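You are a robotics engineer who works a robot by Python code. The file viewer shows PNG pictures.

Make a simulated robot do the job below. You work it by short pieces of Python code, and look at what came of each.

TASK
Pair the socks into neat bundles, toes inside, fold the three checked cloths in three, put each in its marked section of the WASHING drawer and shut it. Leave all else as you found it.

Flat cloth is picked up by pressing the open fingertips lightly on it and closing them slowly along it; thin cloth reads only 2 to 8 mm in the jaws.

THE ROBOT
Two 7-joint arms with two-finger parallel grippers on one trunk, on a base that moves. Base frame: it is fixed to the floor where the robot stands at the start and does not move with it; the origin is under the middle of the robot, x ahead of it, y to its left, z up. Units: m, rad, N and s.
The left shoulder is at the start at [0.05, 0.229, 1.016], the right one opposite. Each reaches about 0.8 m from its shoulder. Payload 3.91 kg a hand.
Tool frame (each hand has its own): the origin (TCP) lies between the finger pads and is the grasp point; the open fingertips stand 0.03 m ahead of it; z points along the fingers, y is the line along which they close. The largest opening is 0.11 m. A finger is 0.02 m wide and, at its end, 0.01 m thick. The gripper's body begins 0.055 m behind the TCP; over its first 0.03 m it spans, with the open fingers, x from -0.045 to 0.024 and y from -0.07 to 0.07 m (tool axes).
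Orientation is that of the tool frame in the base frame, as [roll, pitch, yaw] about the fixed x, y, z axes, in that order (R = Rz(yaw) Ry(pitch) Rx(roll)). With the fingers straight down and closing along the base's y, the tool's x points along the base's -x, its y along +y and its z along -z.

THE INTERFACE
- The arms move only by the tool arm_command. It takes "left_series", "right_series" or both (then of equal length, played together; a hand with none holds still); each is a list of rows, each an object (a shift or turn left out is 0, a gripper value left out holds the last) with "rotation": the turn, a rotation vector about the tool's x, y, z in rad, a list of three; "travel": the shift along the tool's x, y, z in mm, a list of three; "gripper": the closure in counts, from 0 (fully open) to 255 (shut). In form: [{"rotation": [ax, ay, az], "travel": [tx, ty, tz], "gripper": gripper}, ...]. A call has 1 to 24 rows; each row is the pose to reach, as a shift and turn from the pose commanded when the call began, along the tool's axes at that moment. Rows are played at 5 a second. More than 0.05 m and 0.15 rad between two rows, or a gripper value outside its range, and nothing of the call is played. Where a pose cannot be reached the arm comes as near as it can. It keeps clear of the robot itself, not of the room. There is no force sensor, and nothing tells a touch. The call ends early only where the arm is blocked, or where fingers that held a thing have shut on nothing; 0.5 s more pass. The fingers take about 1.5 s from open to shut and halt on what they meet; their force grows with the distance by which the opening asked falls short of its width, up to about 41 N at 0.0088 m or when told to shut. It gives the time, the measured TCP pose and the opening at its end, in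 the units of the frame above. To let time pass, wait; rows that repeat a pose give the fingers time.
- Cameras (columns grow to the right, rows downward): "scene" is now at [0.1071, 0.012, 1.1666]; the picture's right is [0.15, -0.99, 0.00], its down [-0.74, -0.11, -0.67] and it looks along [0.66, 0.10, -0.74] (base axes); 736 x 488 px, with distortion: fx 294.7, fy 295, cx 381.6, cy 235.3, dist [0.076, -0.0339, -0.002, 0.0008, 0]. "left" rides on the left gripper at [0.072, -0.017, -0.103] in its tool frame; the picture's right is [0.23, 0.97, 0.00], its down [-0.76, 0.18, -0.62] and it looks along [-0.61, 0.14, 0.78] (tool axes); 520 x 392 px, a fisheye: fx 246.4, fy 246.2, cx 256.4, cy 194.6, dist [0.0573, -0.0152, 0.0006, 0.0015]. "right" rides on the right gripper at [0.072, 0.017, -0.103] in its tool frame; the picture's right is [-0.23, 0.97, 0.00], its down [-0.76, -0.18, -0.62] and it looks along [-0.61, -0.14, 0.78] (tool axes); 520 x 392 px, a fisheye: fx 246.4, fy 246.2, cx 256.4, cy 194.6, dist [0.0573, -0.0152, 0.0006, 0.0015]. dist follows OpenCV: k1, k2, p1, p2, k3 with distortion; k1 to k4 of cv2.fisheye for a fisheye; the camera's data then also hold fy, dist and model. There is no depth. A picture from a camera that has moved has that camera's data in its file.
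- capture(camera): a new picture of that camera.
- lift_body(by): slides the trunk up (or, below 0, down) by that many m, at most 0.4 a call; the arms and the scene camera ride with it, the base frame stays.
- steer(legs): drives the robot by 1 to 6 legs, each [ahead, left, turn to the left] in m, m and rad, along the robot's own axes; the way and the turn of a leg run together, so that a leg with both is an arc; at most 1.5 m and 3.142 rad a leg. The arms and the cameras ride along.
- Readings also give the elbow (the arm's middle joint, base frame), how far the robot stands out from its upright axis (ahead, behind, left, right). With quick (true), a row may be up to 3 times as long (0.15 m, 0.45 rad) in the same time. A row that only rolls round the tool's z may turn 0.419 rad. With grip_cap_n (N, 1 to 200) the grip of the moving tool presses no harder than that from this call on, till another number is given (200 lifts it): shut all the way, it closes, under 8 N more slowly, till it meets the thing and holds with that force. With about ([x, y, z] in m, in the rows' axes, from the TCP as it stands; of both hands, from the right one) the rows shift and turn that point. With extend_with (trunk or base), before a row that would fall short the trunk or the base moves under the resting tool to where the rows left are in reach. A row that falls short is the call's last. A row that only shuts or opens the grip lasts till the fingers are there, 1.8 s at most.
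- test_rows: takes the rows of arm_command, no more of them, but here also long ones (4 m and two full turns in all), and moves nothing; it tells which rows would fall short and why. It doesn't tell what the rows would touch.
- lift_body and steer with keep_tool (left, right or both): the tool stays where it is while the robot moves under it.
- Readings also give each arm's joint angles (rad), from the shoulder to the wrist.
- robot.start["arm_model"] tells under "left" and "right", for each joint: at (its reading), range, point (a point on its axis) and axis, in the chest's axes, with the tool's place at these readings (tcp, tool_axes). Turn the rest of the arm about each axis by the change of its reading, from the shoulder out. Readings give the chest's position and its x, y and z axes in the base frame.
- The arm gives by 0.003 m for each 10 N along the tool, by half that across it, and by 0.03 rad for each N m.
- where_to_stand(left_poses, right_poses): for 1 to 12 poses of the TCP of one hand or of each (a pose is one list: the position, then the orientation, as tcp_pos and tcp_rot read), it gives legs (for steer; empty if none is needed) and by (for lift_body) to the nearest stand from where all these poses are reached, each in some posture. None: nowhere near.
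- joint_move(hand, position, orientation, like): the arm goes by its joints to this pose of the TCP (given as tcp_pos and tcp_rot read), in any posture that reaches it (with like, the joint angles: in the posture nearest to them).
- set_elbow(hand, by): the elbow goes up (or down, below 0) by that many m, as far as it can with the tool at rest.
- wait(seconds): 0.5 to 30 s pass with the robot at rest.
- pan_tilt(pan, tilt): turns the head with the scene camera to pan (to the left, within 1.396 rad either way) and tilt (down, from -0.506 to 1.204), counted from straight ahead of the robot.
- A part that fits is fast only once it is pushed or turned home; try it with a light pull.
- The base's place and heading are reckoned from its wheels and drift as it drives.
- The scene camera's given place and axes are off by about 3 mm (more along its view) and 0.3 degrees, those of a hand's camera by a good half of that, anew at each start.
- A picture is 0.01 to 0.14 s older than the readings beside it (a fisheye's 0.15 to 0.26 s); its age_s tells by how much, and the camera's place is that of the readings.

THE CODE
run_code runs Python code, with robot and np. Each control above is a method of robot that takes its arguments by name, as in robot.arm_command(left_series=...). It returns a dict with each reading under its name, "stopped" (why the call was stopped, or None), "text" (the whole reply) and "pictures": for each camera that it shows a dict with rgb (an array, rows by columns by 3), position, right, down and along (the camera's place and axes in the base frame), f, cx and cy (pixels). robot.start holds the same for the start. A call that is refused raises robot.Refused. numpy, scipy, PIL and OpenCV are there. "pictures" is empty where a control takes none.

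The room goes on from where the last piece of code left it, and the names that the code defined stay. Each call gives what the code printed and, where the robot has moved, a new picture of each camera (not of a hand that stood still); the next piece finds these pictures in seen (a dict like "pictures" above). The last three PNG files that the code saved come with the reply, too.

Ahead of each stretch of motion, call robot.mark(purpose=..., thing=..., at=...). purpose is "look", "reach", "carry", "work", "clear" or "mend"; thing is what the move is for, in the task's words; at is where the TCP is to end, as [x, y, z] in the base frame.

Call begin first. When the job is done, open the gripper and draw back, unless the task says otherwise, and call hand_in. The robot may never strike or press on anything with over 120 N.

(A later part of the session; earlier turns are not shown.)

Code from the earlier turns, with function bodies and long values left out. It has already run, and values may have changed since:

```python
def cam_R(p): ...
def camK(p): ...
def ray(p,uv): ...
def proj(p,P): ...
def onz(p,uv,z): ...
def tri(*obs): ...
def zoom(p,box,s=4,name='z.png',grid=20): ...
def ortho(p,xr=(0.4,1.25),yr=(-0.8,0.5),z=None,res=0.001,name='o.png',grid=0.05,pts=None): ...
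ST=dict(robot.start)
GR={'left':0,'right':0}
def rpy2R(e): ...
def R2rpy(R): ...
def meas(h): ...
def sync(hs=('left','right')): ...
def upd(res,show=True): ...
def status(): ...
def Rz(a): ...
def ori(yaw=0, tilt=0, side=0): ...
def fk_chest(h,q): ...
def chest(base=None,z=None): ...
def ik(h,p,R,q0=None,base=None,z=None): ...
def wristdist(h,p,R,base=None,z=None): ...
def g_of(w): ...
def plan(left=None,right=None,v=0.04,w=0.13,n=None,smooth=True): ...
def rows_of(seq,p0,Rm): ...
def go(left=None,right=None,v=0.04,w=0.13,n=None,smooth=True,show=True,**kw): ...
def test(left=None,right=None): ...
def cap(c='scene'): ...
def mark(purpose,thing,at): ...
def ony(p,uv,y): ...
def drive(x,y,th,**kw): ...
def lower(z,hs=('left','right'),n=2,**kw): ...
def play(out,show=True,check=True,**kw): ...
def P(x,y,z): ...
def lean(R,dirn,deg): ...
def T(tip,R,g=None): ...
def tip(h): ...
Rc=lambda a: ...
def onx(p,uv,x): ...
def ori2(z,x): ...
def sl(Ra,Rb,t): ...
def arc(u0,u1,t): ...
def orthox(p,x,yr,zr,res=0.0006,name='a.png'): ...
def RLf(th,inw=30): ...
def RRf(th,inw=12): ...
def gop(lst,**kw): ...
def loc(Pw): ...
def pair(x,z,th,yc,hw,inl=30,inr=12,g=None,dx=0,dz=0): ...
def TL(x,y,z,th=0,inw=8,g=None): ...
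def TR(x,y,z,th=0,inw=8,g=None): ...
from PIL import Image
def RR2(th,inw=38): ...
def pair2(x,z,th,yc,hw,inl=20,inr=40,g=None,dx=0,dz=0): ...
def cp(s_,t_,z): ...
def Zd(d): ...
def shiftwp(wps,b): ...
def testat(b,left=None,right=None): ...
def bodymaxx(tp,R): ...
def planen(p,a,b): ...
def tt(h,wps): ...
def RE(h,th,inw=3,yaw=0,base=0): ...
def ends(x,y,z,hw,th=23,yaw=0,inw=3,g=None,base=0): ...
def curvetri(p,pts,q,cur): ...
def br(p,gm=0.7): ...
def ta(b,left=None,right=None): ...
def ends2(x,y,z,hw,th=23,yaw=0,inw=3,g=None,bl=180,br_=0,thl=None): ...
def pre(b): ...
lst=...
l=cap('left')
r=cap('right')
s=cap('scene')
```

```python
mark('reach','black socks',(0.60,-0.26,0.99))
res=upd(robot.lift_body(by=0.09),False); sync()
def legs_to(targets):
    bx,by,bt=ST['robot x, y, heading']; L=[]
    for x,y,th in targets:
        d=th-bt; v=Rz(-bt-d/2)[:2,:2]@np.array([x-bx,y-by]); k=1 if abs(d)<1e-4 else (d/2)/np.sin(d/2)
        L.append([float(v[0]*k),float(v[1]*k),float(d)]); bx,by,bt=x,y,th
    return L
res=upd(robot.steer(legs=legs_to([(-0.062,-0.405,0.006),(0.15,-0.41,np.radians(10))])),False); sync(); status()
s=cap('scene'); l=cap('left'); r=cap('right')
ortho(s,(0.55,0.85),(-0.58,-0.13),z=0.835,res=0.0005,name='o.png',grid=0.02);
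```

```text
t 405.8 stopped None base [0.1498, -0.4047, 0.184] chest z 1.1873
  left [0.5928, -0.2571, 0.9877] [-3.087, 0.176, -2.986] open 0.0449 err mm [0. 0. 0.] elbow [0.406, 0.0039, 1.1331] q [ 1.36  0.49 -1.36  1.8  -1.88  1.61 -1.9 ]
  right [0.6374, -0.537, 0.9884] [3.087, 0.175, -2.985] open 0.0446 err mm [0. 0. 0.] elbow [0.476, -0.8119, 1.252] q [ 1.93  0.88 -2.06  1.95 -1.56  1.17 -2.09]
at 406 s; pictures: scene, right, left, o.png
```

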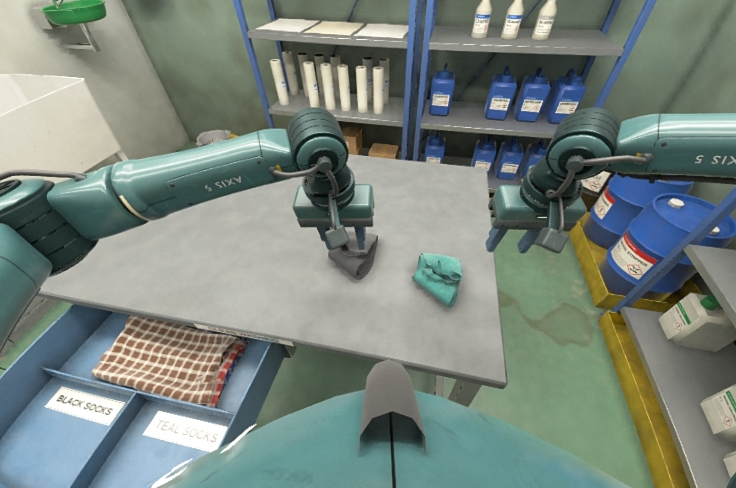

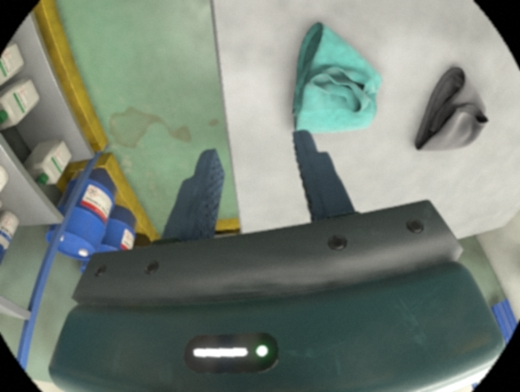

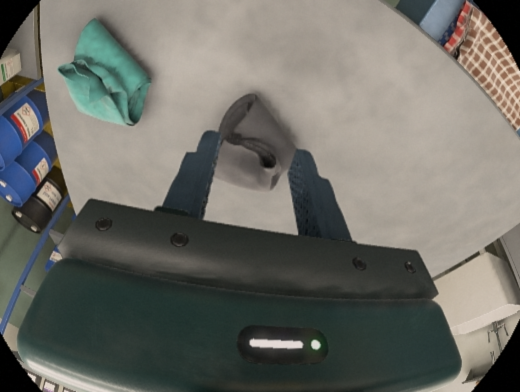

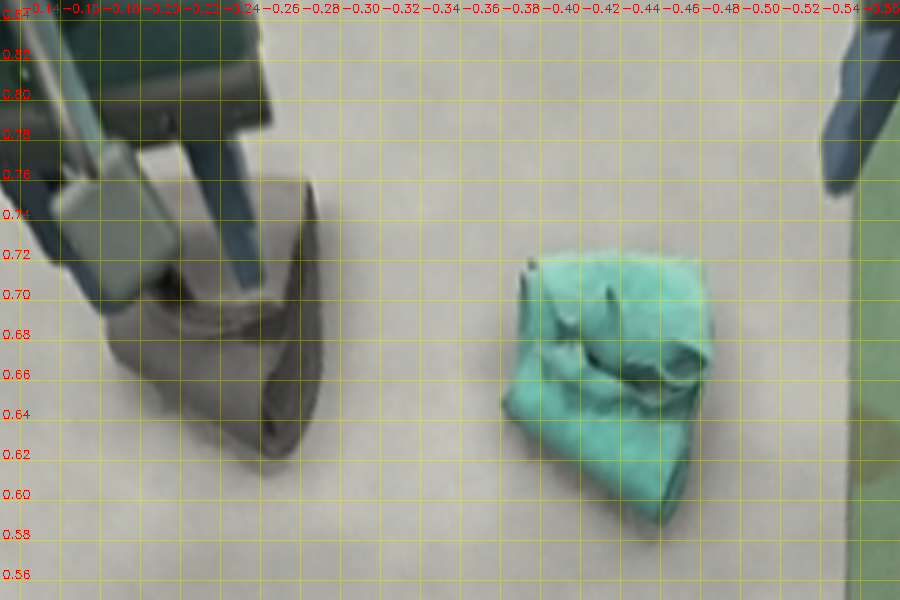

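```python
A=np.hstack([zoom(br(l,0.55),(205,80,315,200),6,None),zoom(br(r,0.55),(400,50,510,170),6,None)]); Image.fromarray(A).save('a.png')
B_=np.hstack([zoom(l,(50,10,160,130),6,None),zoom(r,(280,15,390,135),6,None)]); Image.fromarray(B_).save('b.png')
zoom(br(s,0.7),(315,220,480,320),7,'c.png',grid=10);
```

```text
at 406 s; pictures: a.png, b.png, c.png
```

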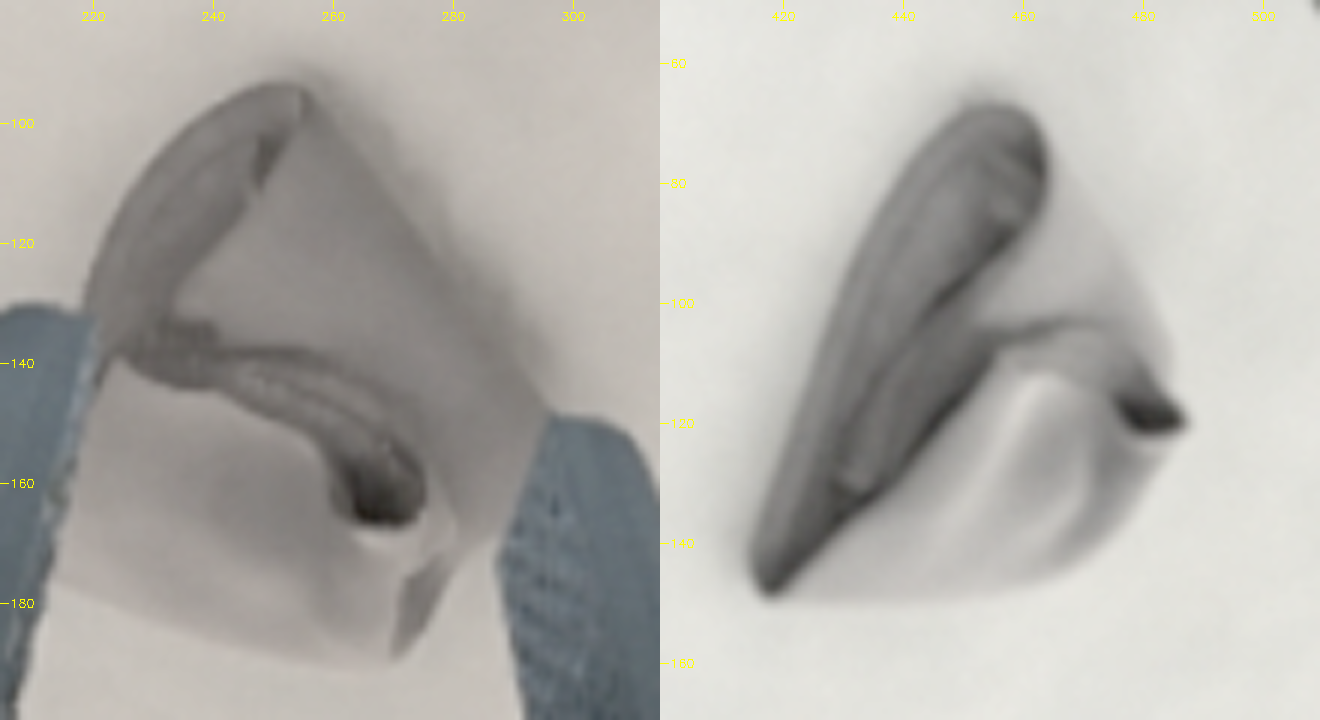

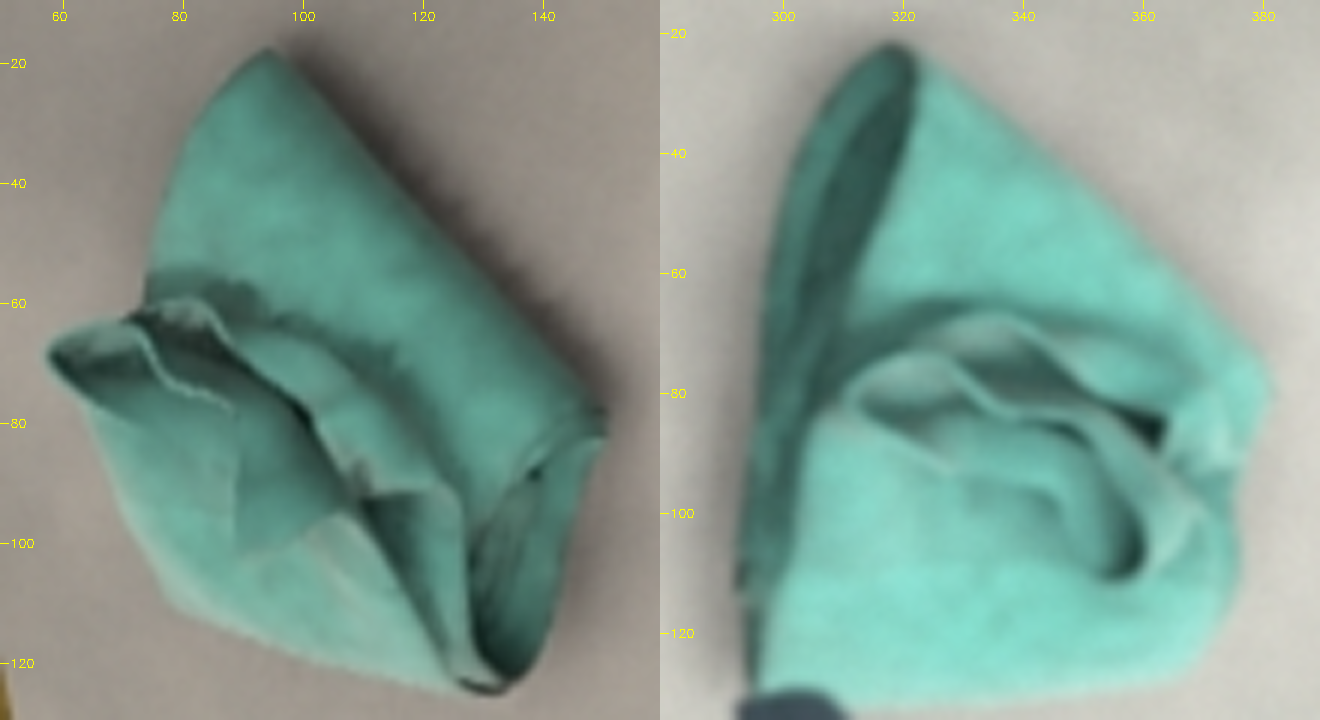

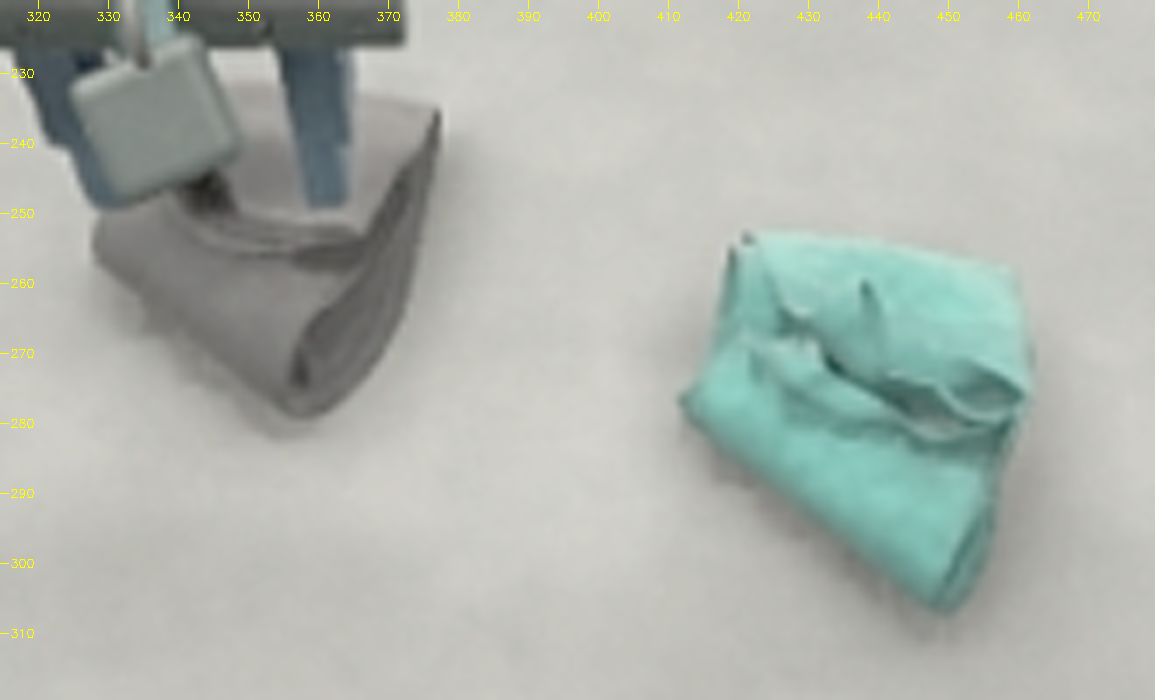

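```python
a=ortho(br(l,0.6),(0.60,0.80),(-0.33,-0.15),z=0.822,res=0.0003,name=None,grid=0.02); b=ortho(br(l,0.6),(0.60,0.80),(-0.33,-0.15),z=0.842,res=0.0003,name=None,grid=0.02)
Image.fromarray(np.hstack([a[:660,:600],b[:660,:600]])).save('a.png')
ortho(s,(0.15,0.56),(-0.16,0.36),z=0.703,res=0.0007,name='o.png',grid=0.02)
print('far right corner',tri((r,(417,148)),(s,(377,236))),'near tip',tri((r,(457,67)),(s,(357,279)),(l,(253,93))),'left near',tri((l,(296,148)),(s,(328,255))),'left far',tri((l,(270,189)),(r,(469,143))), 'cuff curl',tri((l,(267,163)),(r,(481,119)),(s,(344,247))))
Rg=ori(-2,10)
print(tt('left',[T((0.70,-0.238,0.89),Rg),T((0.718,-0.238,0.82),Rg),T((0.70,-0.23,0.90),Rg),T((0.55,0.0,0.92),ori(40,5)),T((0.33,0.18,0.90),ori(80,5)),T((0.262,0.215,0.83),ori(90,10)),T((0.262,0.215,0.71),ori(90,10))]))
```

```text
far right corner (array([ 0.7549, -0.2846,  0.8328]), [0.0022, 0.0022]) near tip (array([ 0.6202, -0.2666,  0.8327]), [0.0007, 0.0022, 0.002]) left near (array([ 0.6157, -0.217 ,  0.9071]), [0.0024, 0.0024]) left far (array([ 0.729 , -0.1974,  0.8508]), [0.0016, 0.0016]) cuff curl (array([ 0.6731, -0.226 ,  0.8707]), [0.002, 0.0004, 0.0017])
every row is in reach
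at 406 s; pictures: scene, a.png, o.png
```

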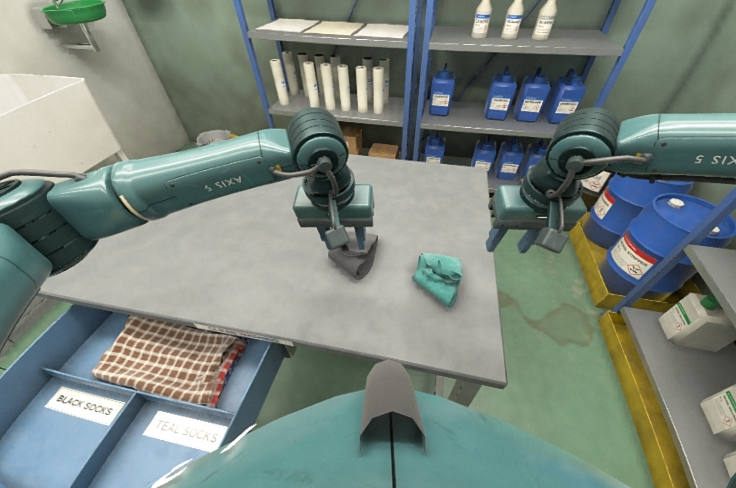

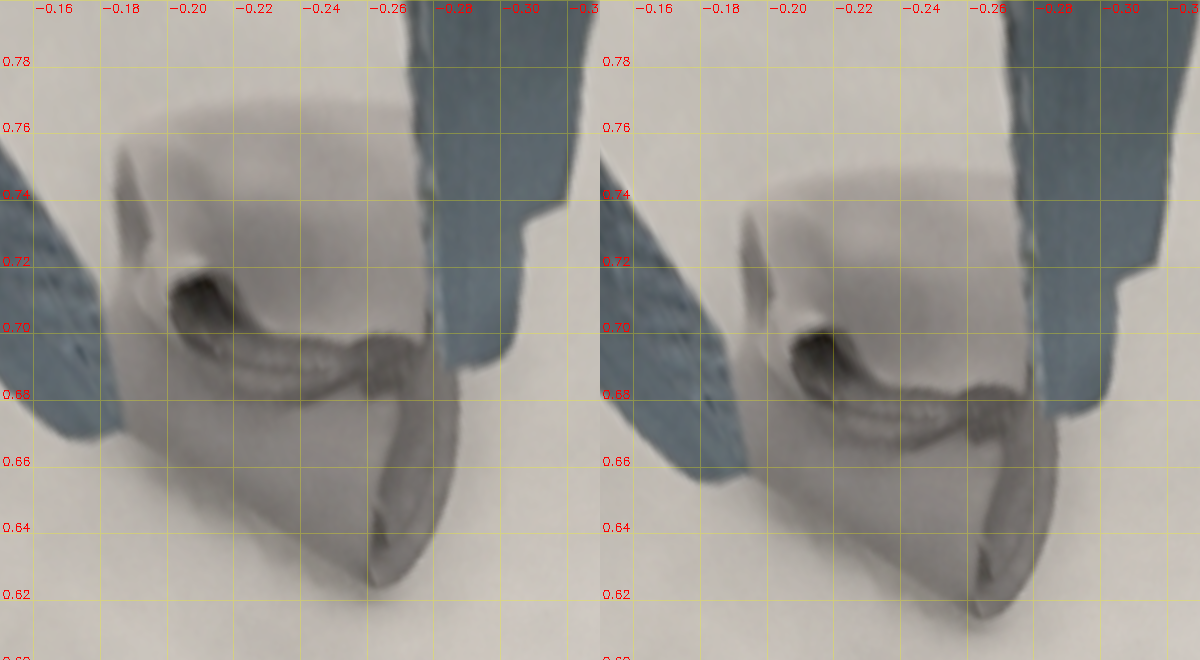

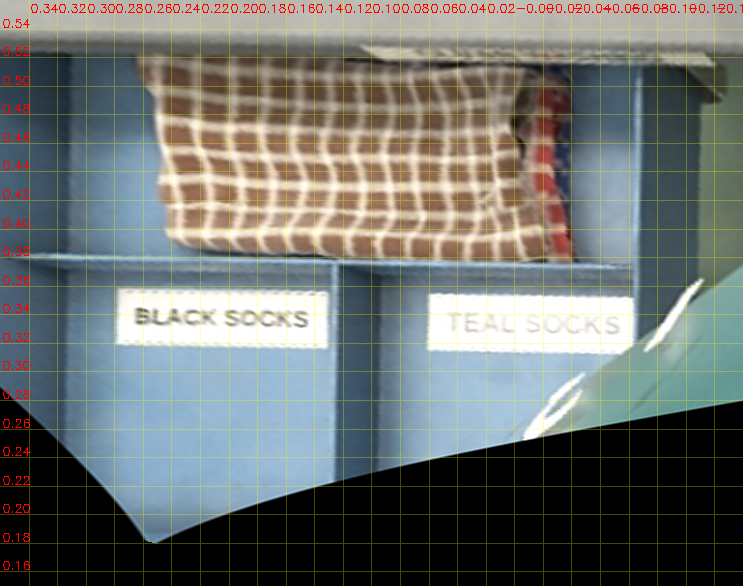

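```python
Rg=ori(-2,10); gx=np.array([0.707,-0.2385,0.817])
mark('reach','black socks',gx+[0,0,0.08])
go([T((0.675,-0.243,0.925),ori(3,10),g_of(0.095)),T(gx+[-0.004,0,0.05],Rg,0)],[T((0.60,-0.61,0.95),ori(10,10)),T((0.53,-0.69,0.93),ori(10,8))],v=0.03)
l=cap('left')
a=ortho(br(l,0.6),(0.60,0.80),(-0.33,-0.15),z=0.822,res=0.0003,name=None,grid=0.02); b=ortho(br(l,0.6),(0.60,0.80),(-0.33,-0.15),z=0.842,res=0.0003,name=None,grid=0.02)
Image.fromarray(np.hstack([a[:660,:600],b[:660,:600]])).save('a.png')
```

```text
t 407.5 stopped None base [0.1503, -0.4047, 0.184] chest z 1.1873
  left [0.698, -0.2383, 0.8968] [3.138, 0.173, 3.11] open 0.1099 err mm [0.2 0.  0.3] elbow [0.4311, -0.0509, 1.108] q [ 1.3   0.29 -1.46  1.21 -1.94  1.38 -2.42]
  right [0.526, -0.6909, 0.9599] [-3.14, 0.143, -2.962] open 0.0446 err mm [ 0.1 -0.2  0.2] elbow [0.3091, -0.9249, 1.1819] q [ 1.98  1.59 -2.14  2.35 -1.79  1.36 -2.36]
at 408 s; pictures: scene, right, left, a.png
```

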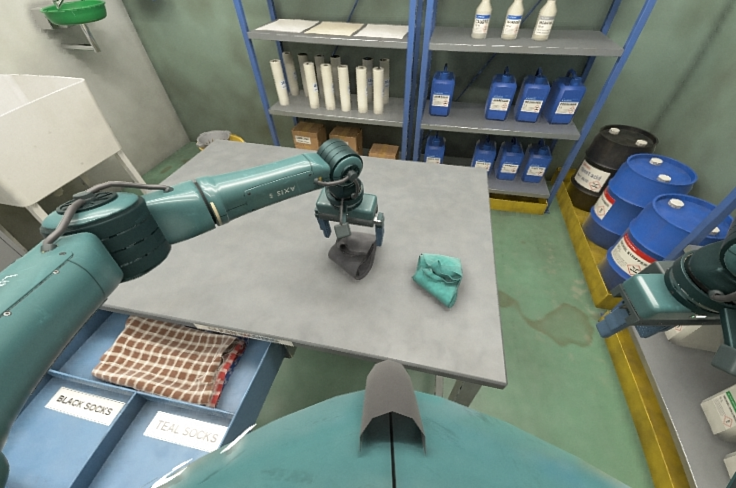

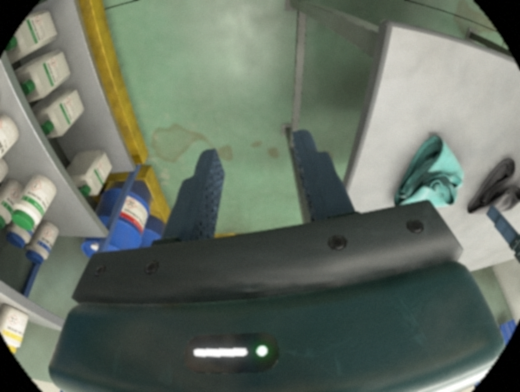

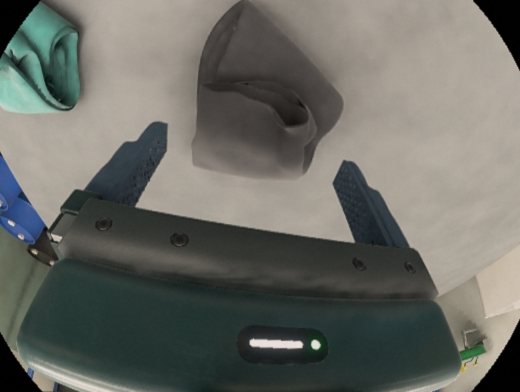

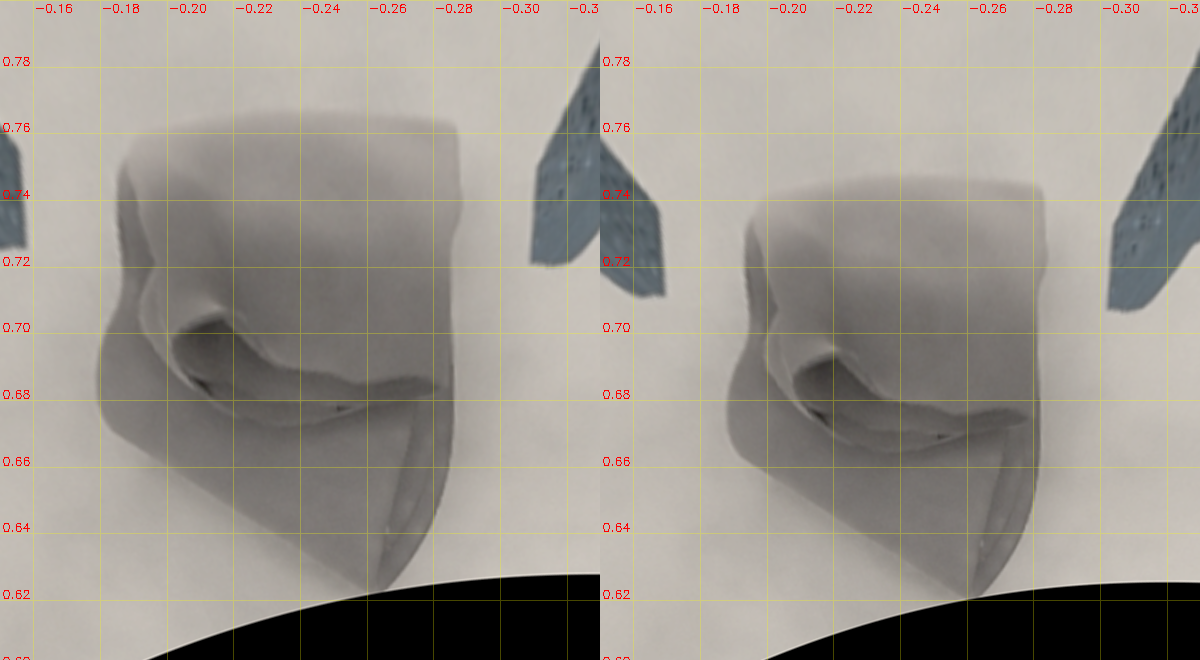

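```python
gx=np.array([0.705,-0.237,0.8170]); Rg=ori(-1,10)
mark('reach','black socks',gx+[0,0,0.03])
go([T(gx+[0,0,0.008],Rg),T(gx,Rg)],v=[0.018,0.005])
go([T(gx,Rg,g_of(0.045))],n=[7],grip_cap_n=15)
l=cap('left'); s=cap('scene'); r=cap('right')
zoom(br(l,0.6),(150,20,370,220),5,'a.png'); zoom(br(s,0.7),(310,210,410,300),9,'b.png');
```

```text
t 408.7 stopped None base [0.1503, -0.4046, 0.184] chest z 1.1873
  left [0.7001, -0.2367, 0.8481] [3.14, 0.171, 3.12] open 0.1099 err mm [0.3 0.2 1.6] elbow [0.4281, -0.0618, 1.0871] q [ 1.23  0.26 -1.49  1.12 -1.98  1.29 -2.44]
  right [0.5262, -0.6905, 0.96] [-3.14, 0.141, -2.964] open 0.0446 err mm [0.3 0.2 0.3] elbow [0.31, -0.9252, 1.182] q [ 1.98  1.58 -2.14  2.34 -1.78  1.36 -2.36]
t 414.8 stopped None base [0.1503, -0.4047, 0.184] chest z 1.1873
  left [0.6997, -0.2366, 0.8478] [-3.14, 0.174, 3.126] open 0.0449 err mm [-0.1  0.3  1.3] elbow [0.428, -0.061, 1.0861] q [ 1.23  0.26 -1.49  1.13 -1.98  1.28 -2.44]
  right [0.5262, -0.6906, 0.96] [-3.14, 0.141, -2.964] open 0.0446 err mm [0.3 0.1 0.3] elbow [0.31, -0.9252, 1.182] q [ 1.98  1.58 -2.14  2.34 -1.78  1.36 -2.36]
at 415 s; pictures: scene, left, a.png, b.png
```

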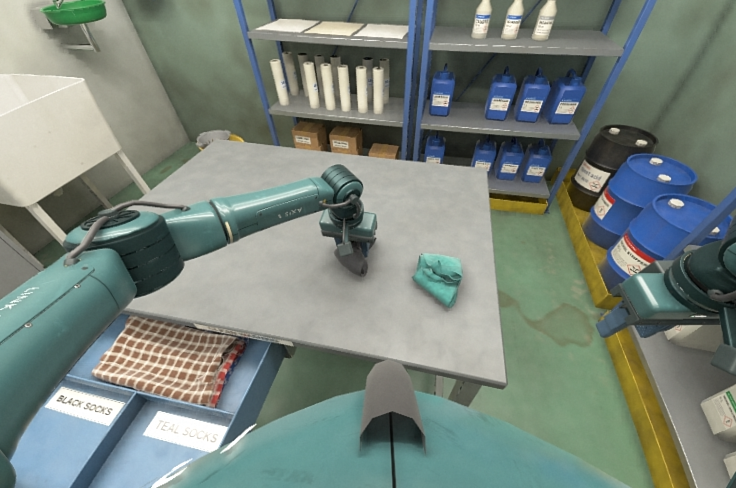

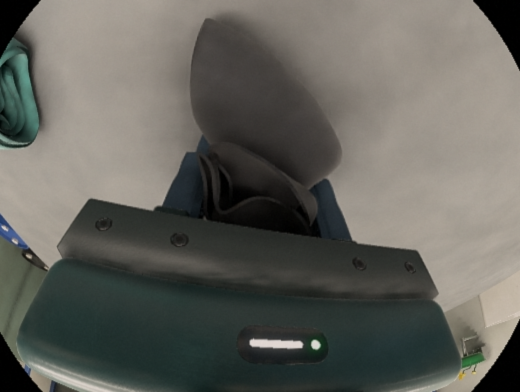

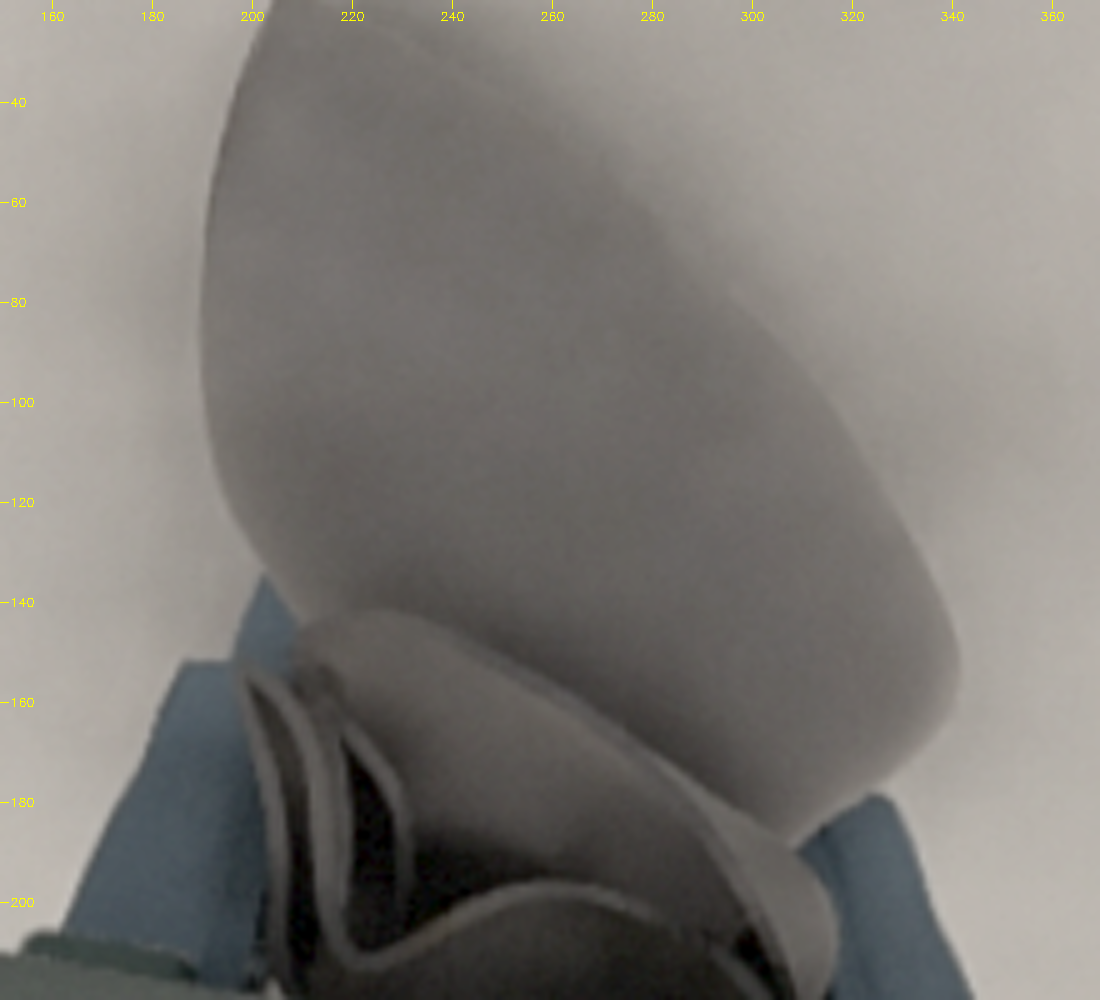

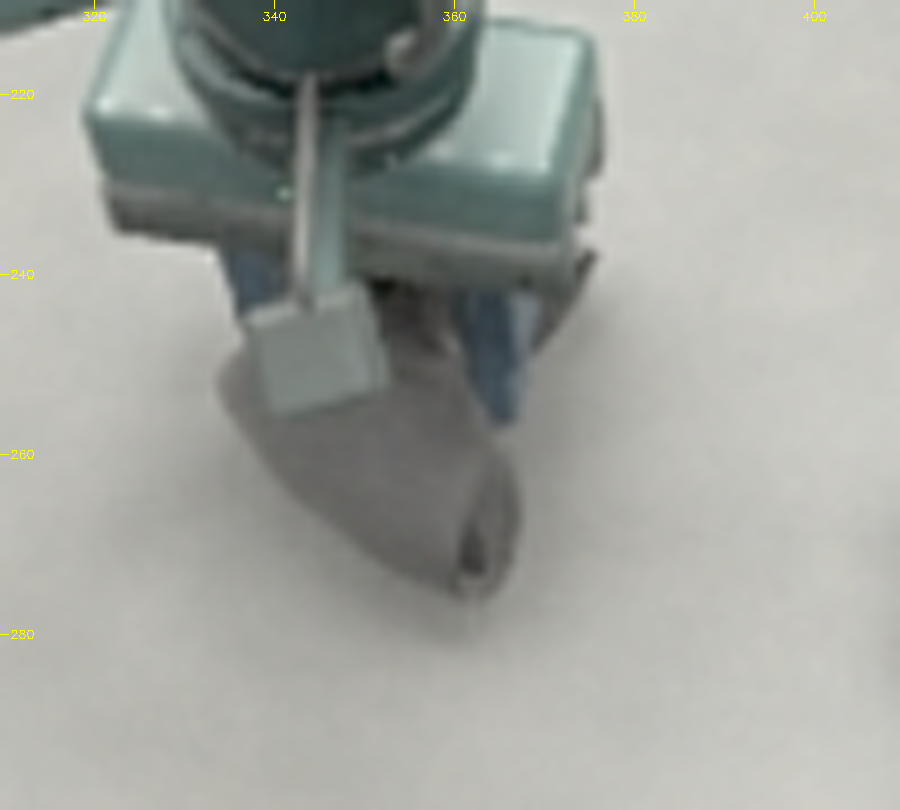

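```python
mark('carry','black socks',gx+[0,0,0.06])
go([T(gx+[0,0,0.0005],Rg,g_of(0.03)),T(gx+[0,0,0.03],Rg)],n=[1,3],smooth=False)
l=cap('left'); s=cap('scene'); r=cap('right')
zoom(br(l,0.6),(150,0,370,220),5,'a.png'); zoom(br(s,0.7),(310,200,410,300),9,'b.png'); zoom(br(r,0.7),(440,130,520,260),8,'c.png');
```

```text
NOTE stopped in row 2 (left hand): the held thing left the tool; the commanded pose is now the measured one 
t 416.4 stopped stopped in row 2 (left hand): the held thing left the tool; the commanded pose is now the measured one base [0.1503, -0.4046, 0.184] chest z 1.1872
  left [0.6996, -0.2368, 0.8491] [3.142, 0.173, 3.126] open 0.0304 err mm [ -0.2   0.1 -27.4] elbow [0.4279, -0.0609, 1.087] q [ 1.23  0.26 -1.5   1.13 -1.98  1.29 -2.44]
  right [0.5264, -0.6905, 0.9599] [-3.14, 0.141, -2.964] open 0.0446 err mm [0.5 0.2 0.2] elbow [0.31, -0.9252, 1.182] q [ 1.98  1.58 -2.14  2.34 -1.78  1.36 -2.36]
Traceback (most recent call last):
  File "code185", line 2, in <module>
    go([T(gx+[0,0,0.0005],Rg,g_of(0.03)),T(gx+[0,0,0.03],Rg)],n=[1,3],smooth=False)
    ~~^^^^^^^^^^^^^^^^^^^^^^^^^^^^^^^^^^^^^^^^^^^^^^^^^^^^^^^^^^^^^^^^^^^^^^^^^^^^^
  File "code6", line 52, in go
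    return play(plan(left,right,v,w,n,smooth),show,**kw)
  File "code18", line 20, in play
    status(); sync(out.keys()); raise RuntimeError('move ended early')
                                ^^^^^^^^^^^^^^^^^^^^^^^^^^^^^^^^^^^^^^
RuntimeError: move ended early
at 416 s; pictures: scene, left
```

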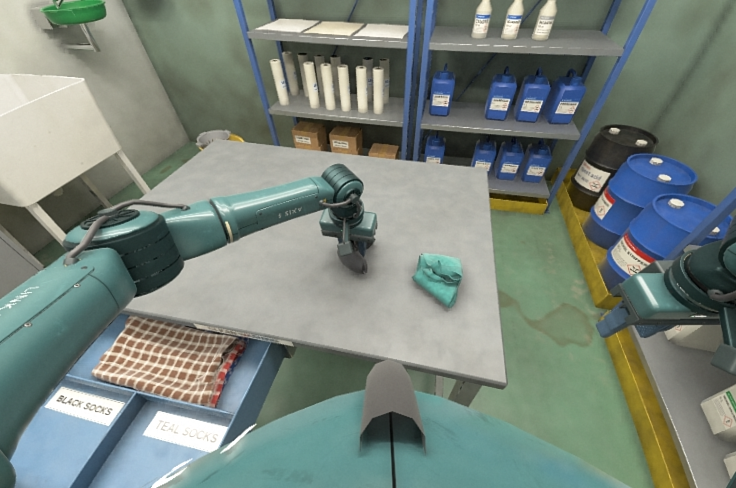

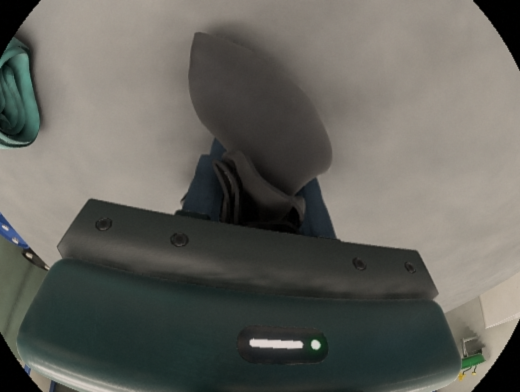

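```python
mark('carry','black socks',gx+[0,0,0.06])
p0=tip('left'); print(p0,GR['left'])
go([T(p0,Rg,255)],n=[1])
go([T(p0+[0,0,0.03],Rg)],n=[3])
l=cap('left'); s=cap('scene'); r=cap('right')
zoom(br(l,0.6),(150,0,370,220),5,'a.png'); zoom(br(s,0.7),(310,200,410,300),9,'b.png'); zoom(br(r,0.7),(440,130,520,260),8,'c.png');
```

```text
[ 0.70476333 -0.23689274  0.81954782] 185
t 417.6 stopped None base [0.1503, -0.4047, 0.184] chest z 1.1873
  left [0.6996, -0.2368, 0.8492] [3.142, 0.173, 3.128] open 0.0228 err mm [0.  0.  0.1] elbow [0.4279, -0.0609, 1.087] q [ 1.23  0.26 -1.5   1.13 -1.98  1.29 -2.44]
  right [0.5263, -0.6906, 0.96] [-3.14, 0.141, -2.964] open 0.0446 err mm [0.4 0.1 0.3] elbow [0.31, -0.9252, 1.182] q [ 1.98  1.58 -2.14  2.34 -1.78  1.36 -2.36]
t 418.7 stopped None base [0.1503, -0.4047, 0.184] chest z 1.1873
  left [0.6994, -0.2371, 0.8796] [3.142, 0.173, 3.126] open 0.0208 err mm [-0.2 -0.3  0.5] elbow [0.4301, -0.0541, 1.1011] q [ 1.28  0.28 -1.48  1.18 -1.95  1.34 -2.42]
  right [0.5263, -0.6905, 0.9599] [-3.14, 0.141, -2.964] open 0.0446 err mm [0.4 0.2 0.2] elbow [0.31, -0.9252, 1.182] q [ 1.98  1.58 -2.14  2.34 -1.78  1.36 -2.36]
at 419 s; pictures: scene, left, a.png, b.png, c.png
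```

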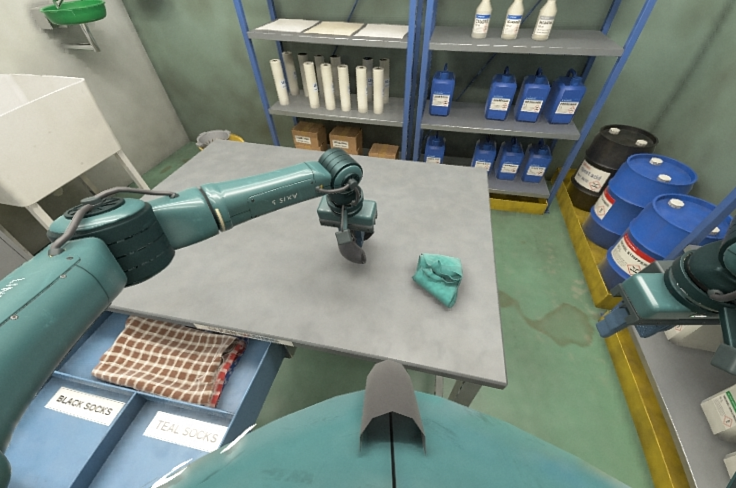

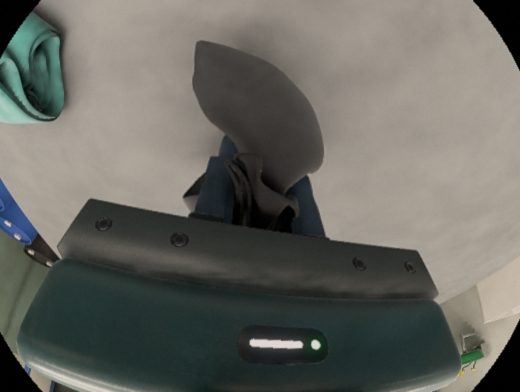

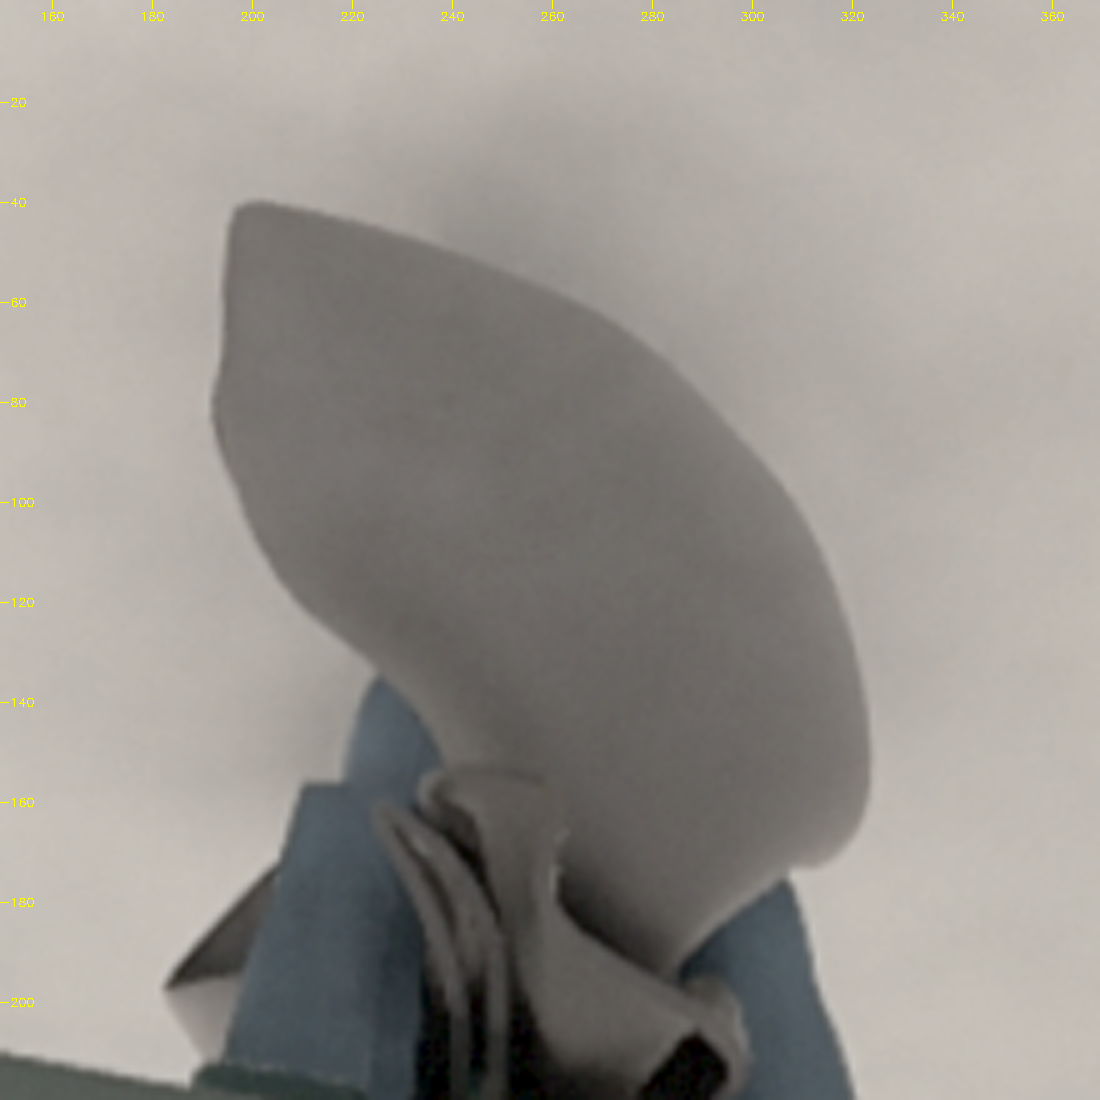

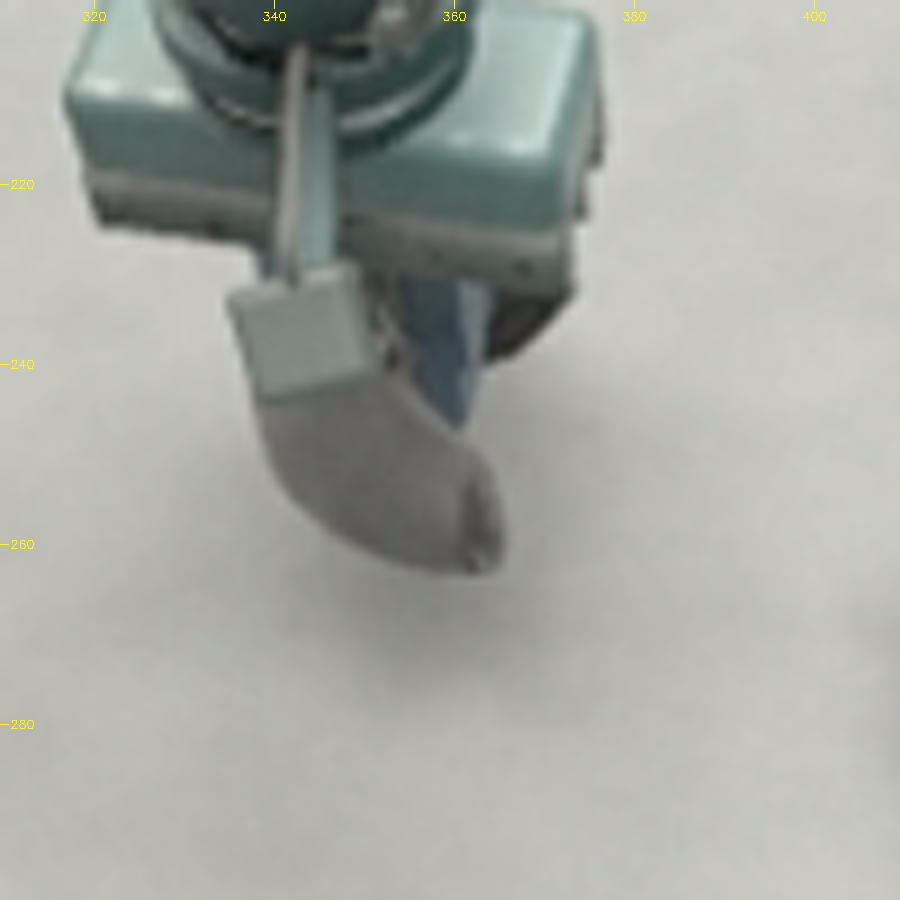

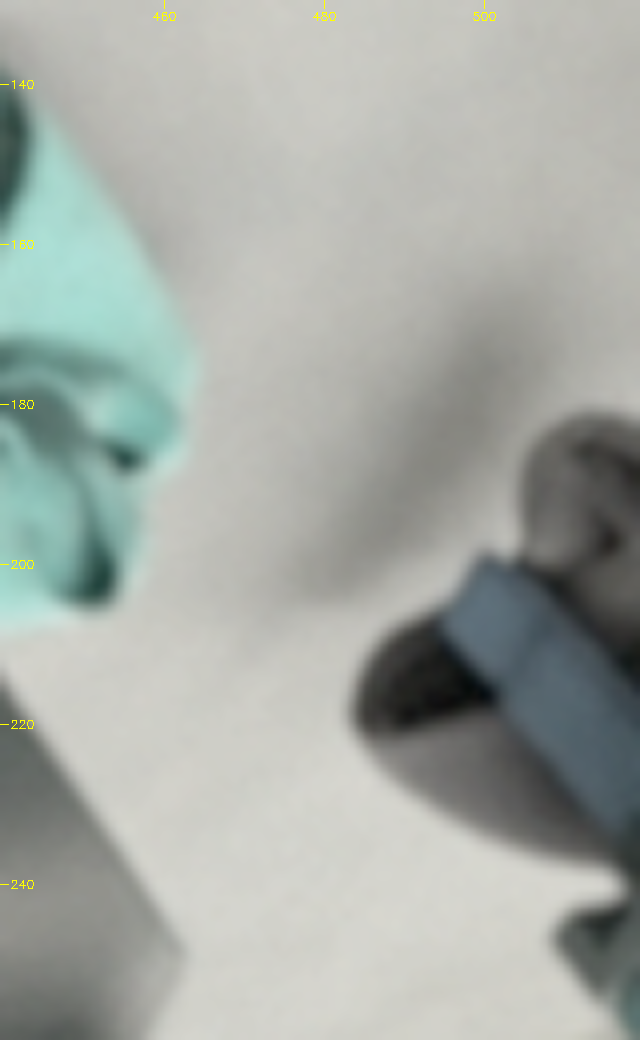

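```python
mark('carry','black socks',(0.275,0.235,0.85))
go([T((0.66,-0.18,0.895),ori(10,9)),T((0.52,0.03,0.905),ori(42,7)),T((0.34,0.19,0.88),ori(78,9)),T((0.275,0.238,0.815),ori(89,12))],v=0.04)
l=cap('left'); s=cap('scene')
ortho(l,(0.12,0.42),(0.05,0.38),z=0.703,res=0.0005,name='o.png',grid=0.02);
```

```text
t 423.2 stopped None base [0.1503, -0.4047, 0.184] chest z 1.1894
  left [0.2749, 0.2314, 0.8449] [3.142, 0.209, -1.59] open 0.0168 err mm [ 0.  -0.4  0.6] elbow [0.05, 0.1181, 1.217] q [ 1.04  1.83 -1.71  1.78 -1.84  0.87 -1.65]
  right [0.5263, -0.6906, 0.9598] [-3.14, 0.141, -2.964] open 0.0446 err mm [0.4 0.1 0.1] elbow [0.3102, -0.925, 1.1841] q [ 1.98  1.58 -2.14  2.34 -1.79  1.36 -2.36]
at 423 s; pictures: scene, left, o.png
```

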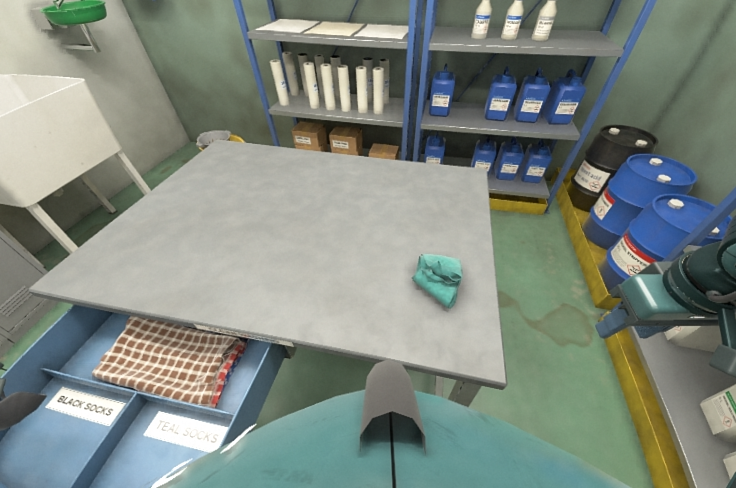

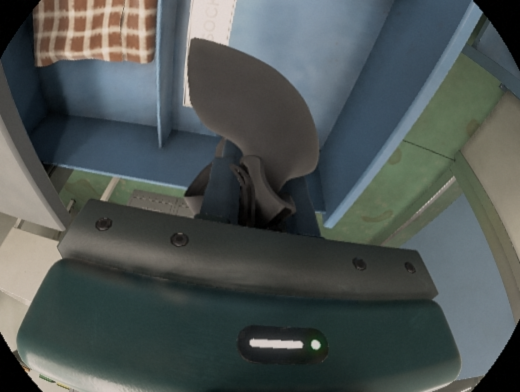

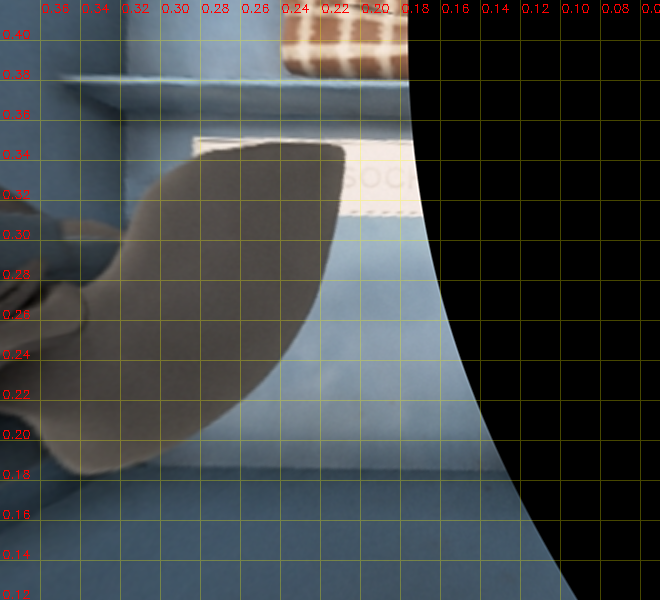

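```python
Rq=ori(89.5,11); q=np.array([0.273,0.228,0.708])
mark('carry','black socks',q+[0,0,0.03])
go([T(q+[0,0.002,0.03],Rq),T(q,Rq)],v=[0.025,0.01])
mark('clear','black socks',q+[0,0,0.15])
go([T(q+[0,0,0.001],Rq,g_of(0.108)),T(q+[0,0.004,0.06],Rq),T(q+[0,0.03,0.125],ori(89.5,6))],n=[5,0,0],v=0.025)
l=cap('left'); zoom(br(l,0.6),(130,0,390,220),4,'a.png');
```

```text
t 425.3 stopped None base [0.1503, -0.4047, 0.184] chest z 1.1894
  left [0.2726, 0.2227, 0.7377] [-3.14, 0.19, -1.579] open 0.0168 err mm [-0.4  0.4  0.3] elbow [0.111, 0.135, 1.1731] q [ 0.89  1.57 -1.86  1.56 -1.9   0.58 -1.49]
  right [0.5263, -0.6905, 0.9599] [-3.14, 0.141, -2.964] open 0.0446 err mm [0.4 0.2 0.2] elbow [0.3102, -0.925, 1.1841] q [ 1.98  1.58 -2.14  2.34 -1.79  1.36 -2.36]
t 428.9 stopped None base [0.1503, -0.4047, 0.184] chest z 1.1866
  left [0.2728, 0.2544, 0.8637] [3.138, 0.103, -1.583] open 0.1072 err mm [-0.2 -0.5  0.9] elbow [0.05, 0.1181, 1.216] q [ 1.03  1.83 -1.63  1.64 -1.58  0.95 -1.92]
  right [0.5263, -0.6905, 0.96] [-3.14, 0.141, -2.964] open 0.0446 err mm [0.4 0.2 0.3] elbow [0.31, -0.925, 1.1819] q [ 1.98  1.59 -2.14  2.34 -1.78  1.37 -2.36]
at 429 s; pictures: scene, left, a.png
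```

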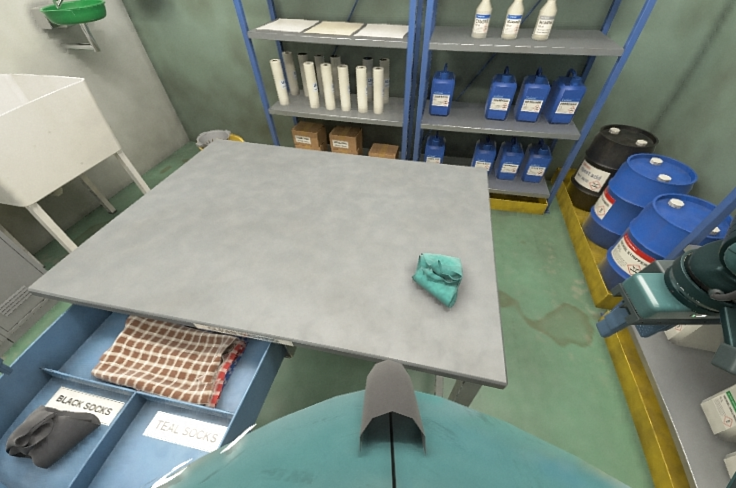

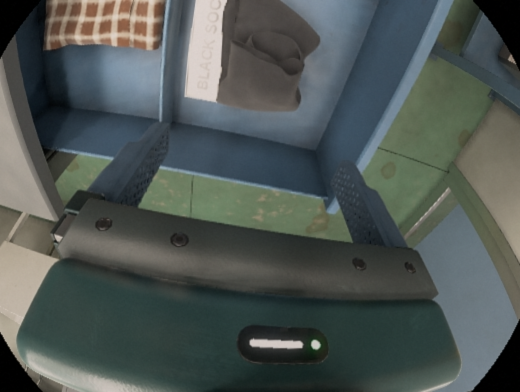

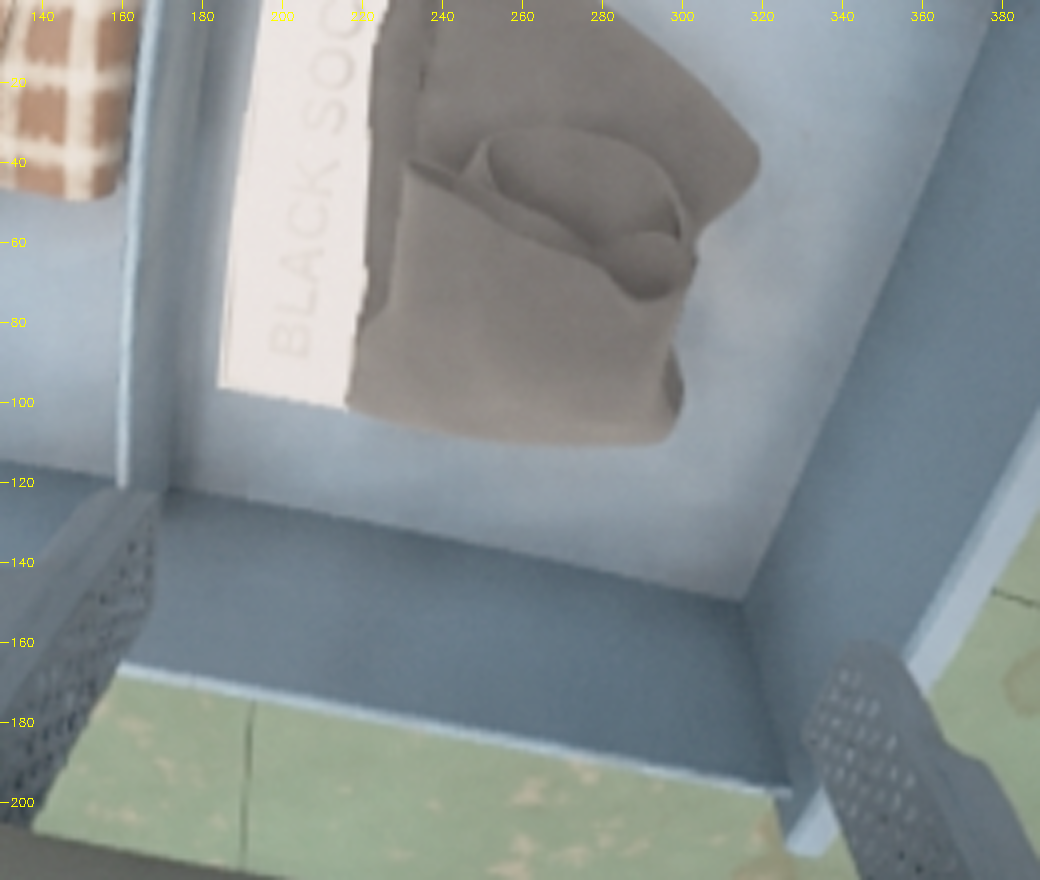

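```python
s=cap('scene'); zoom(br(s,0.6),(0,385,120,480),8,'a.png',grid=10)
Rt=ori(-5,12); tx=np.array([0.678,-0.432,0.8173])
W1=[T((0.36,0.12,0.91),ori(70,6)),T((0.56,-0.18,0.94),ori(25,8)),T(tx+[-0.01,0.005,0.075],Rt),T(tx,Rt)]
W2=[T(tx+[-0.01,0.02,0.07],Rt),T((0.53,-0.2,0.91),ori(35,8)),T((0.35,-0.02,0.88),ori(75,4)),T((0.273,0.013,0.815),ori(89,3)),T((0.273,0.013,0.708),ori(89,3))]
print(tt('left',W1+W2))
```

```text
every row is in reach
at 429 s; pictures: scene, a.png
```

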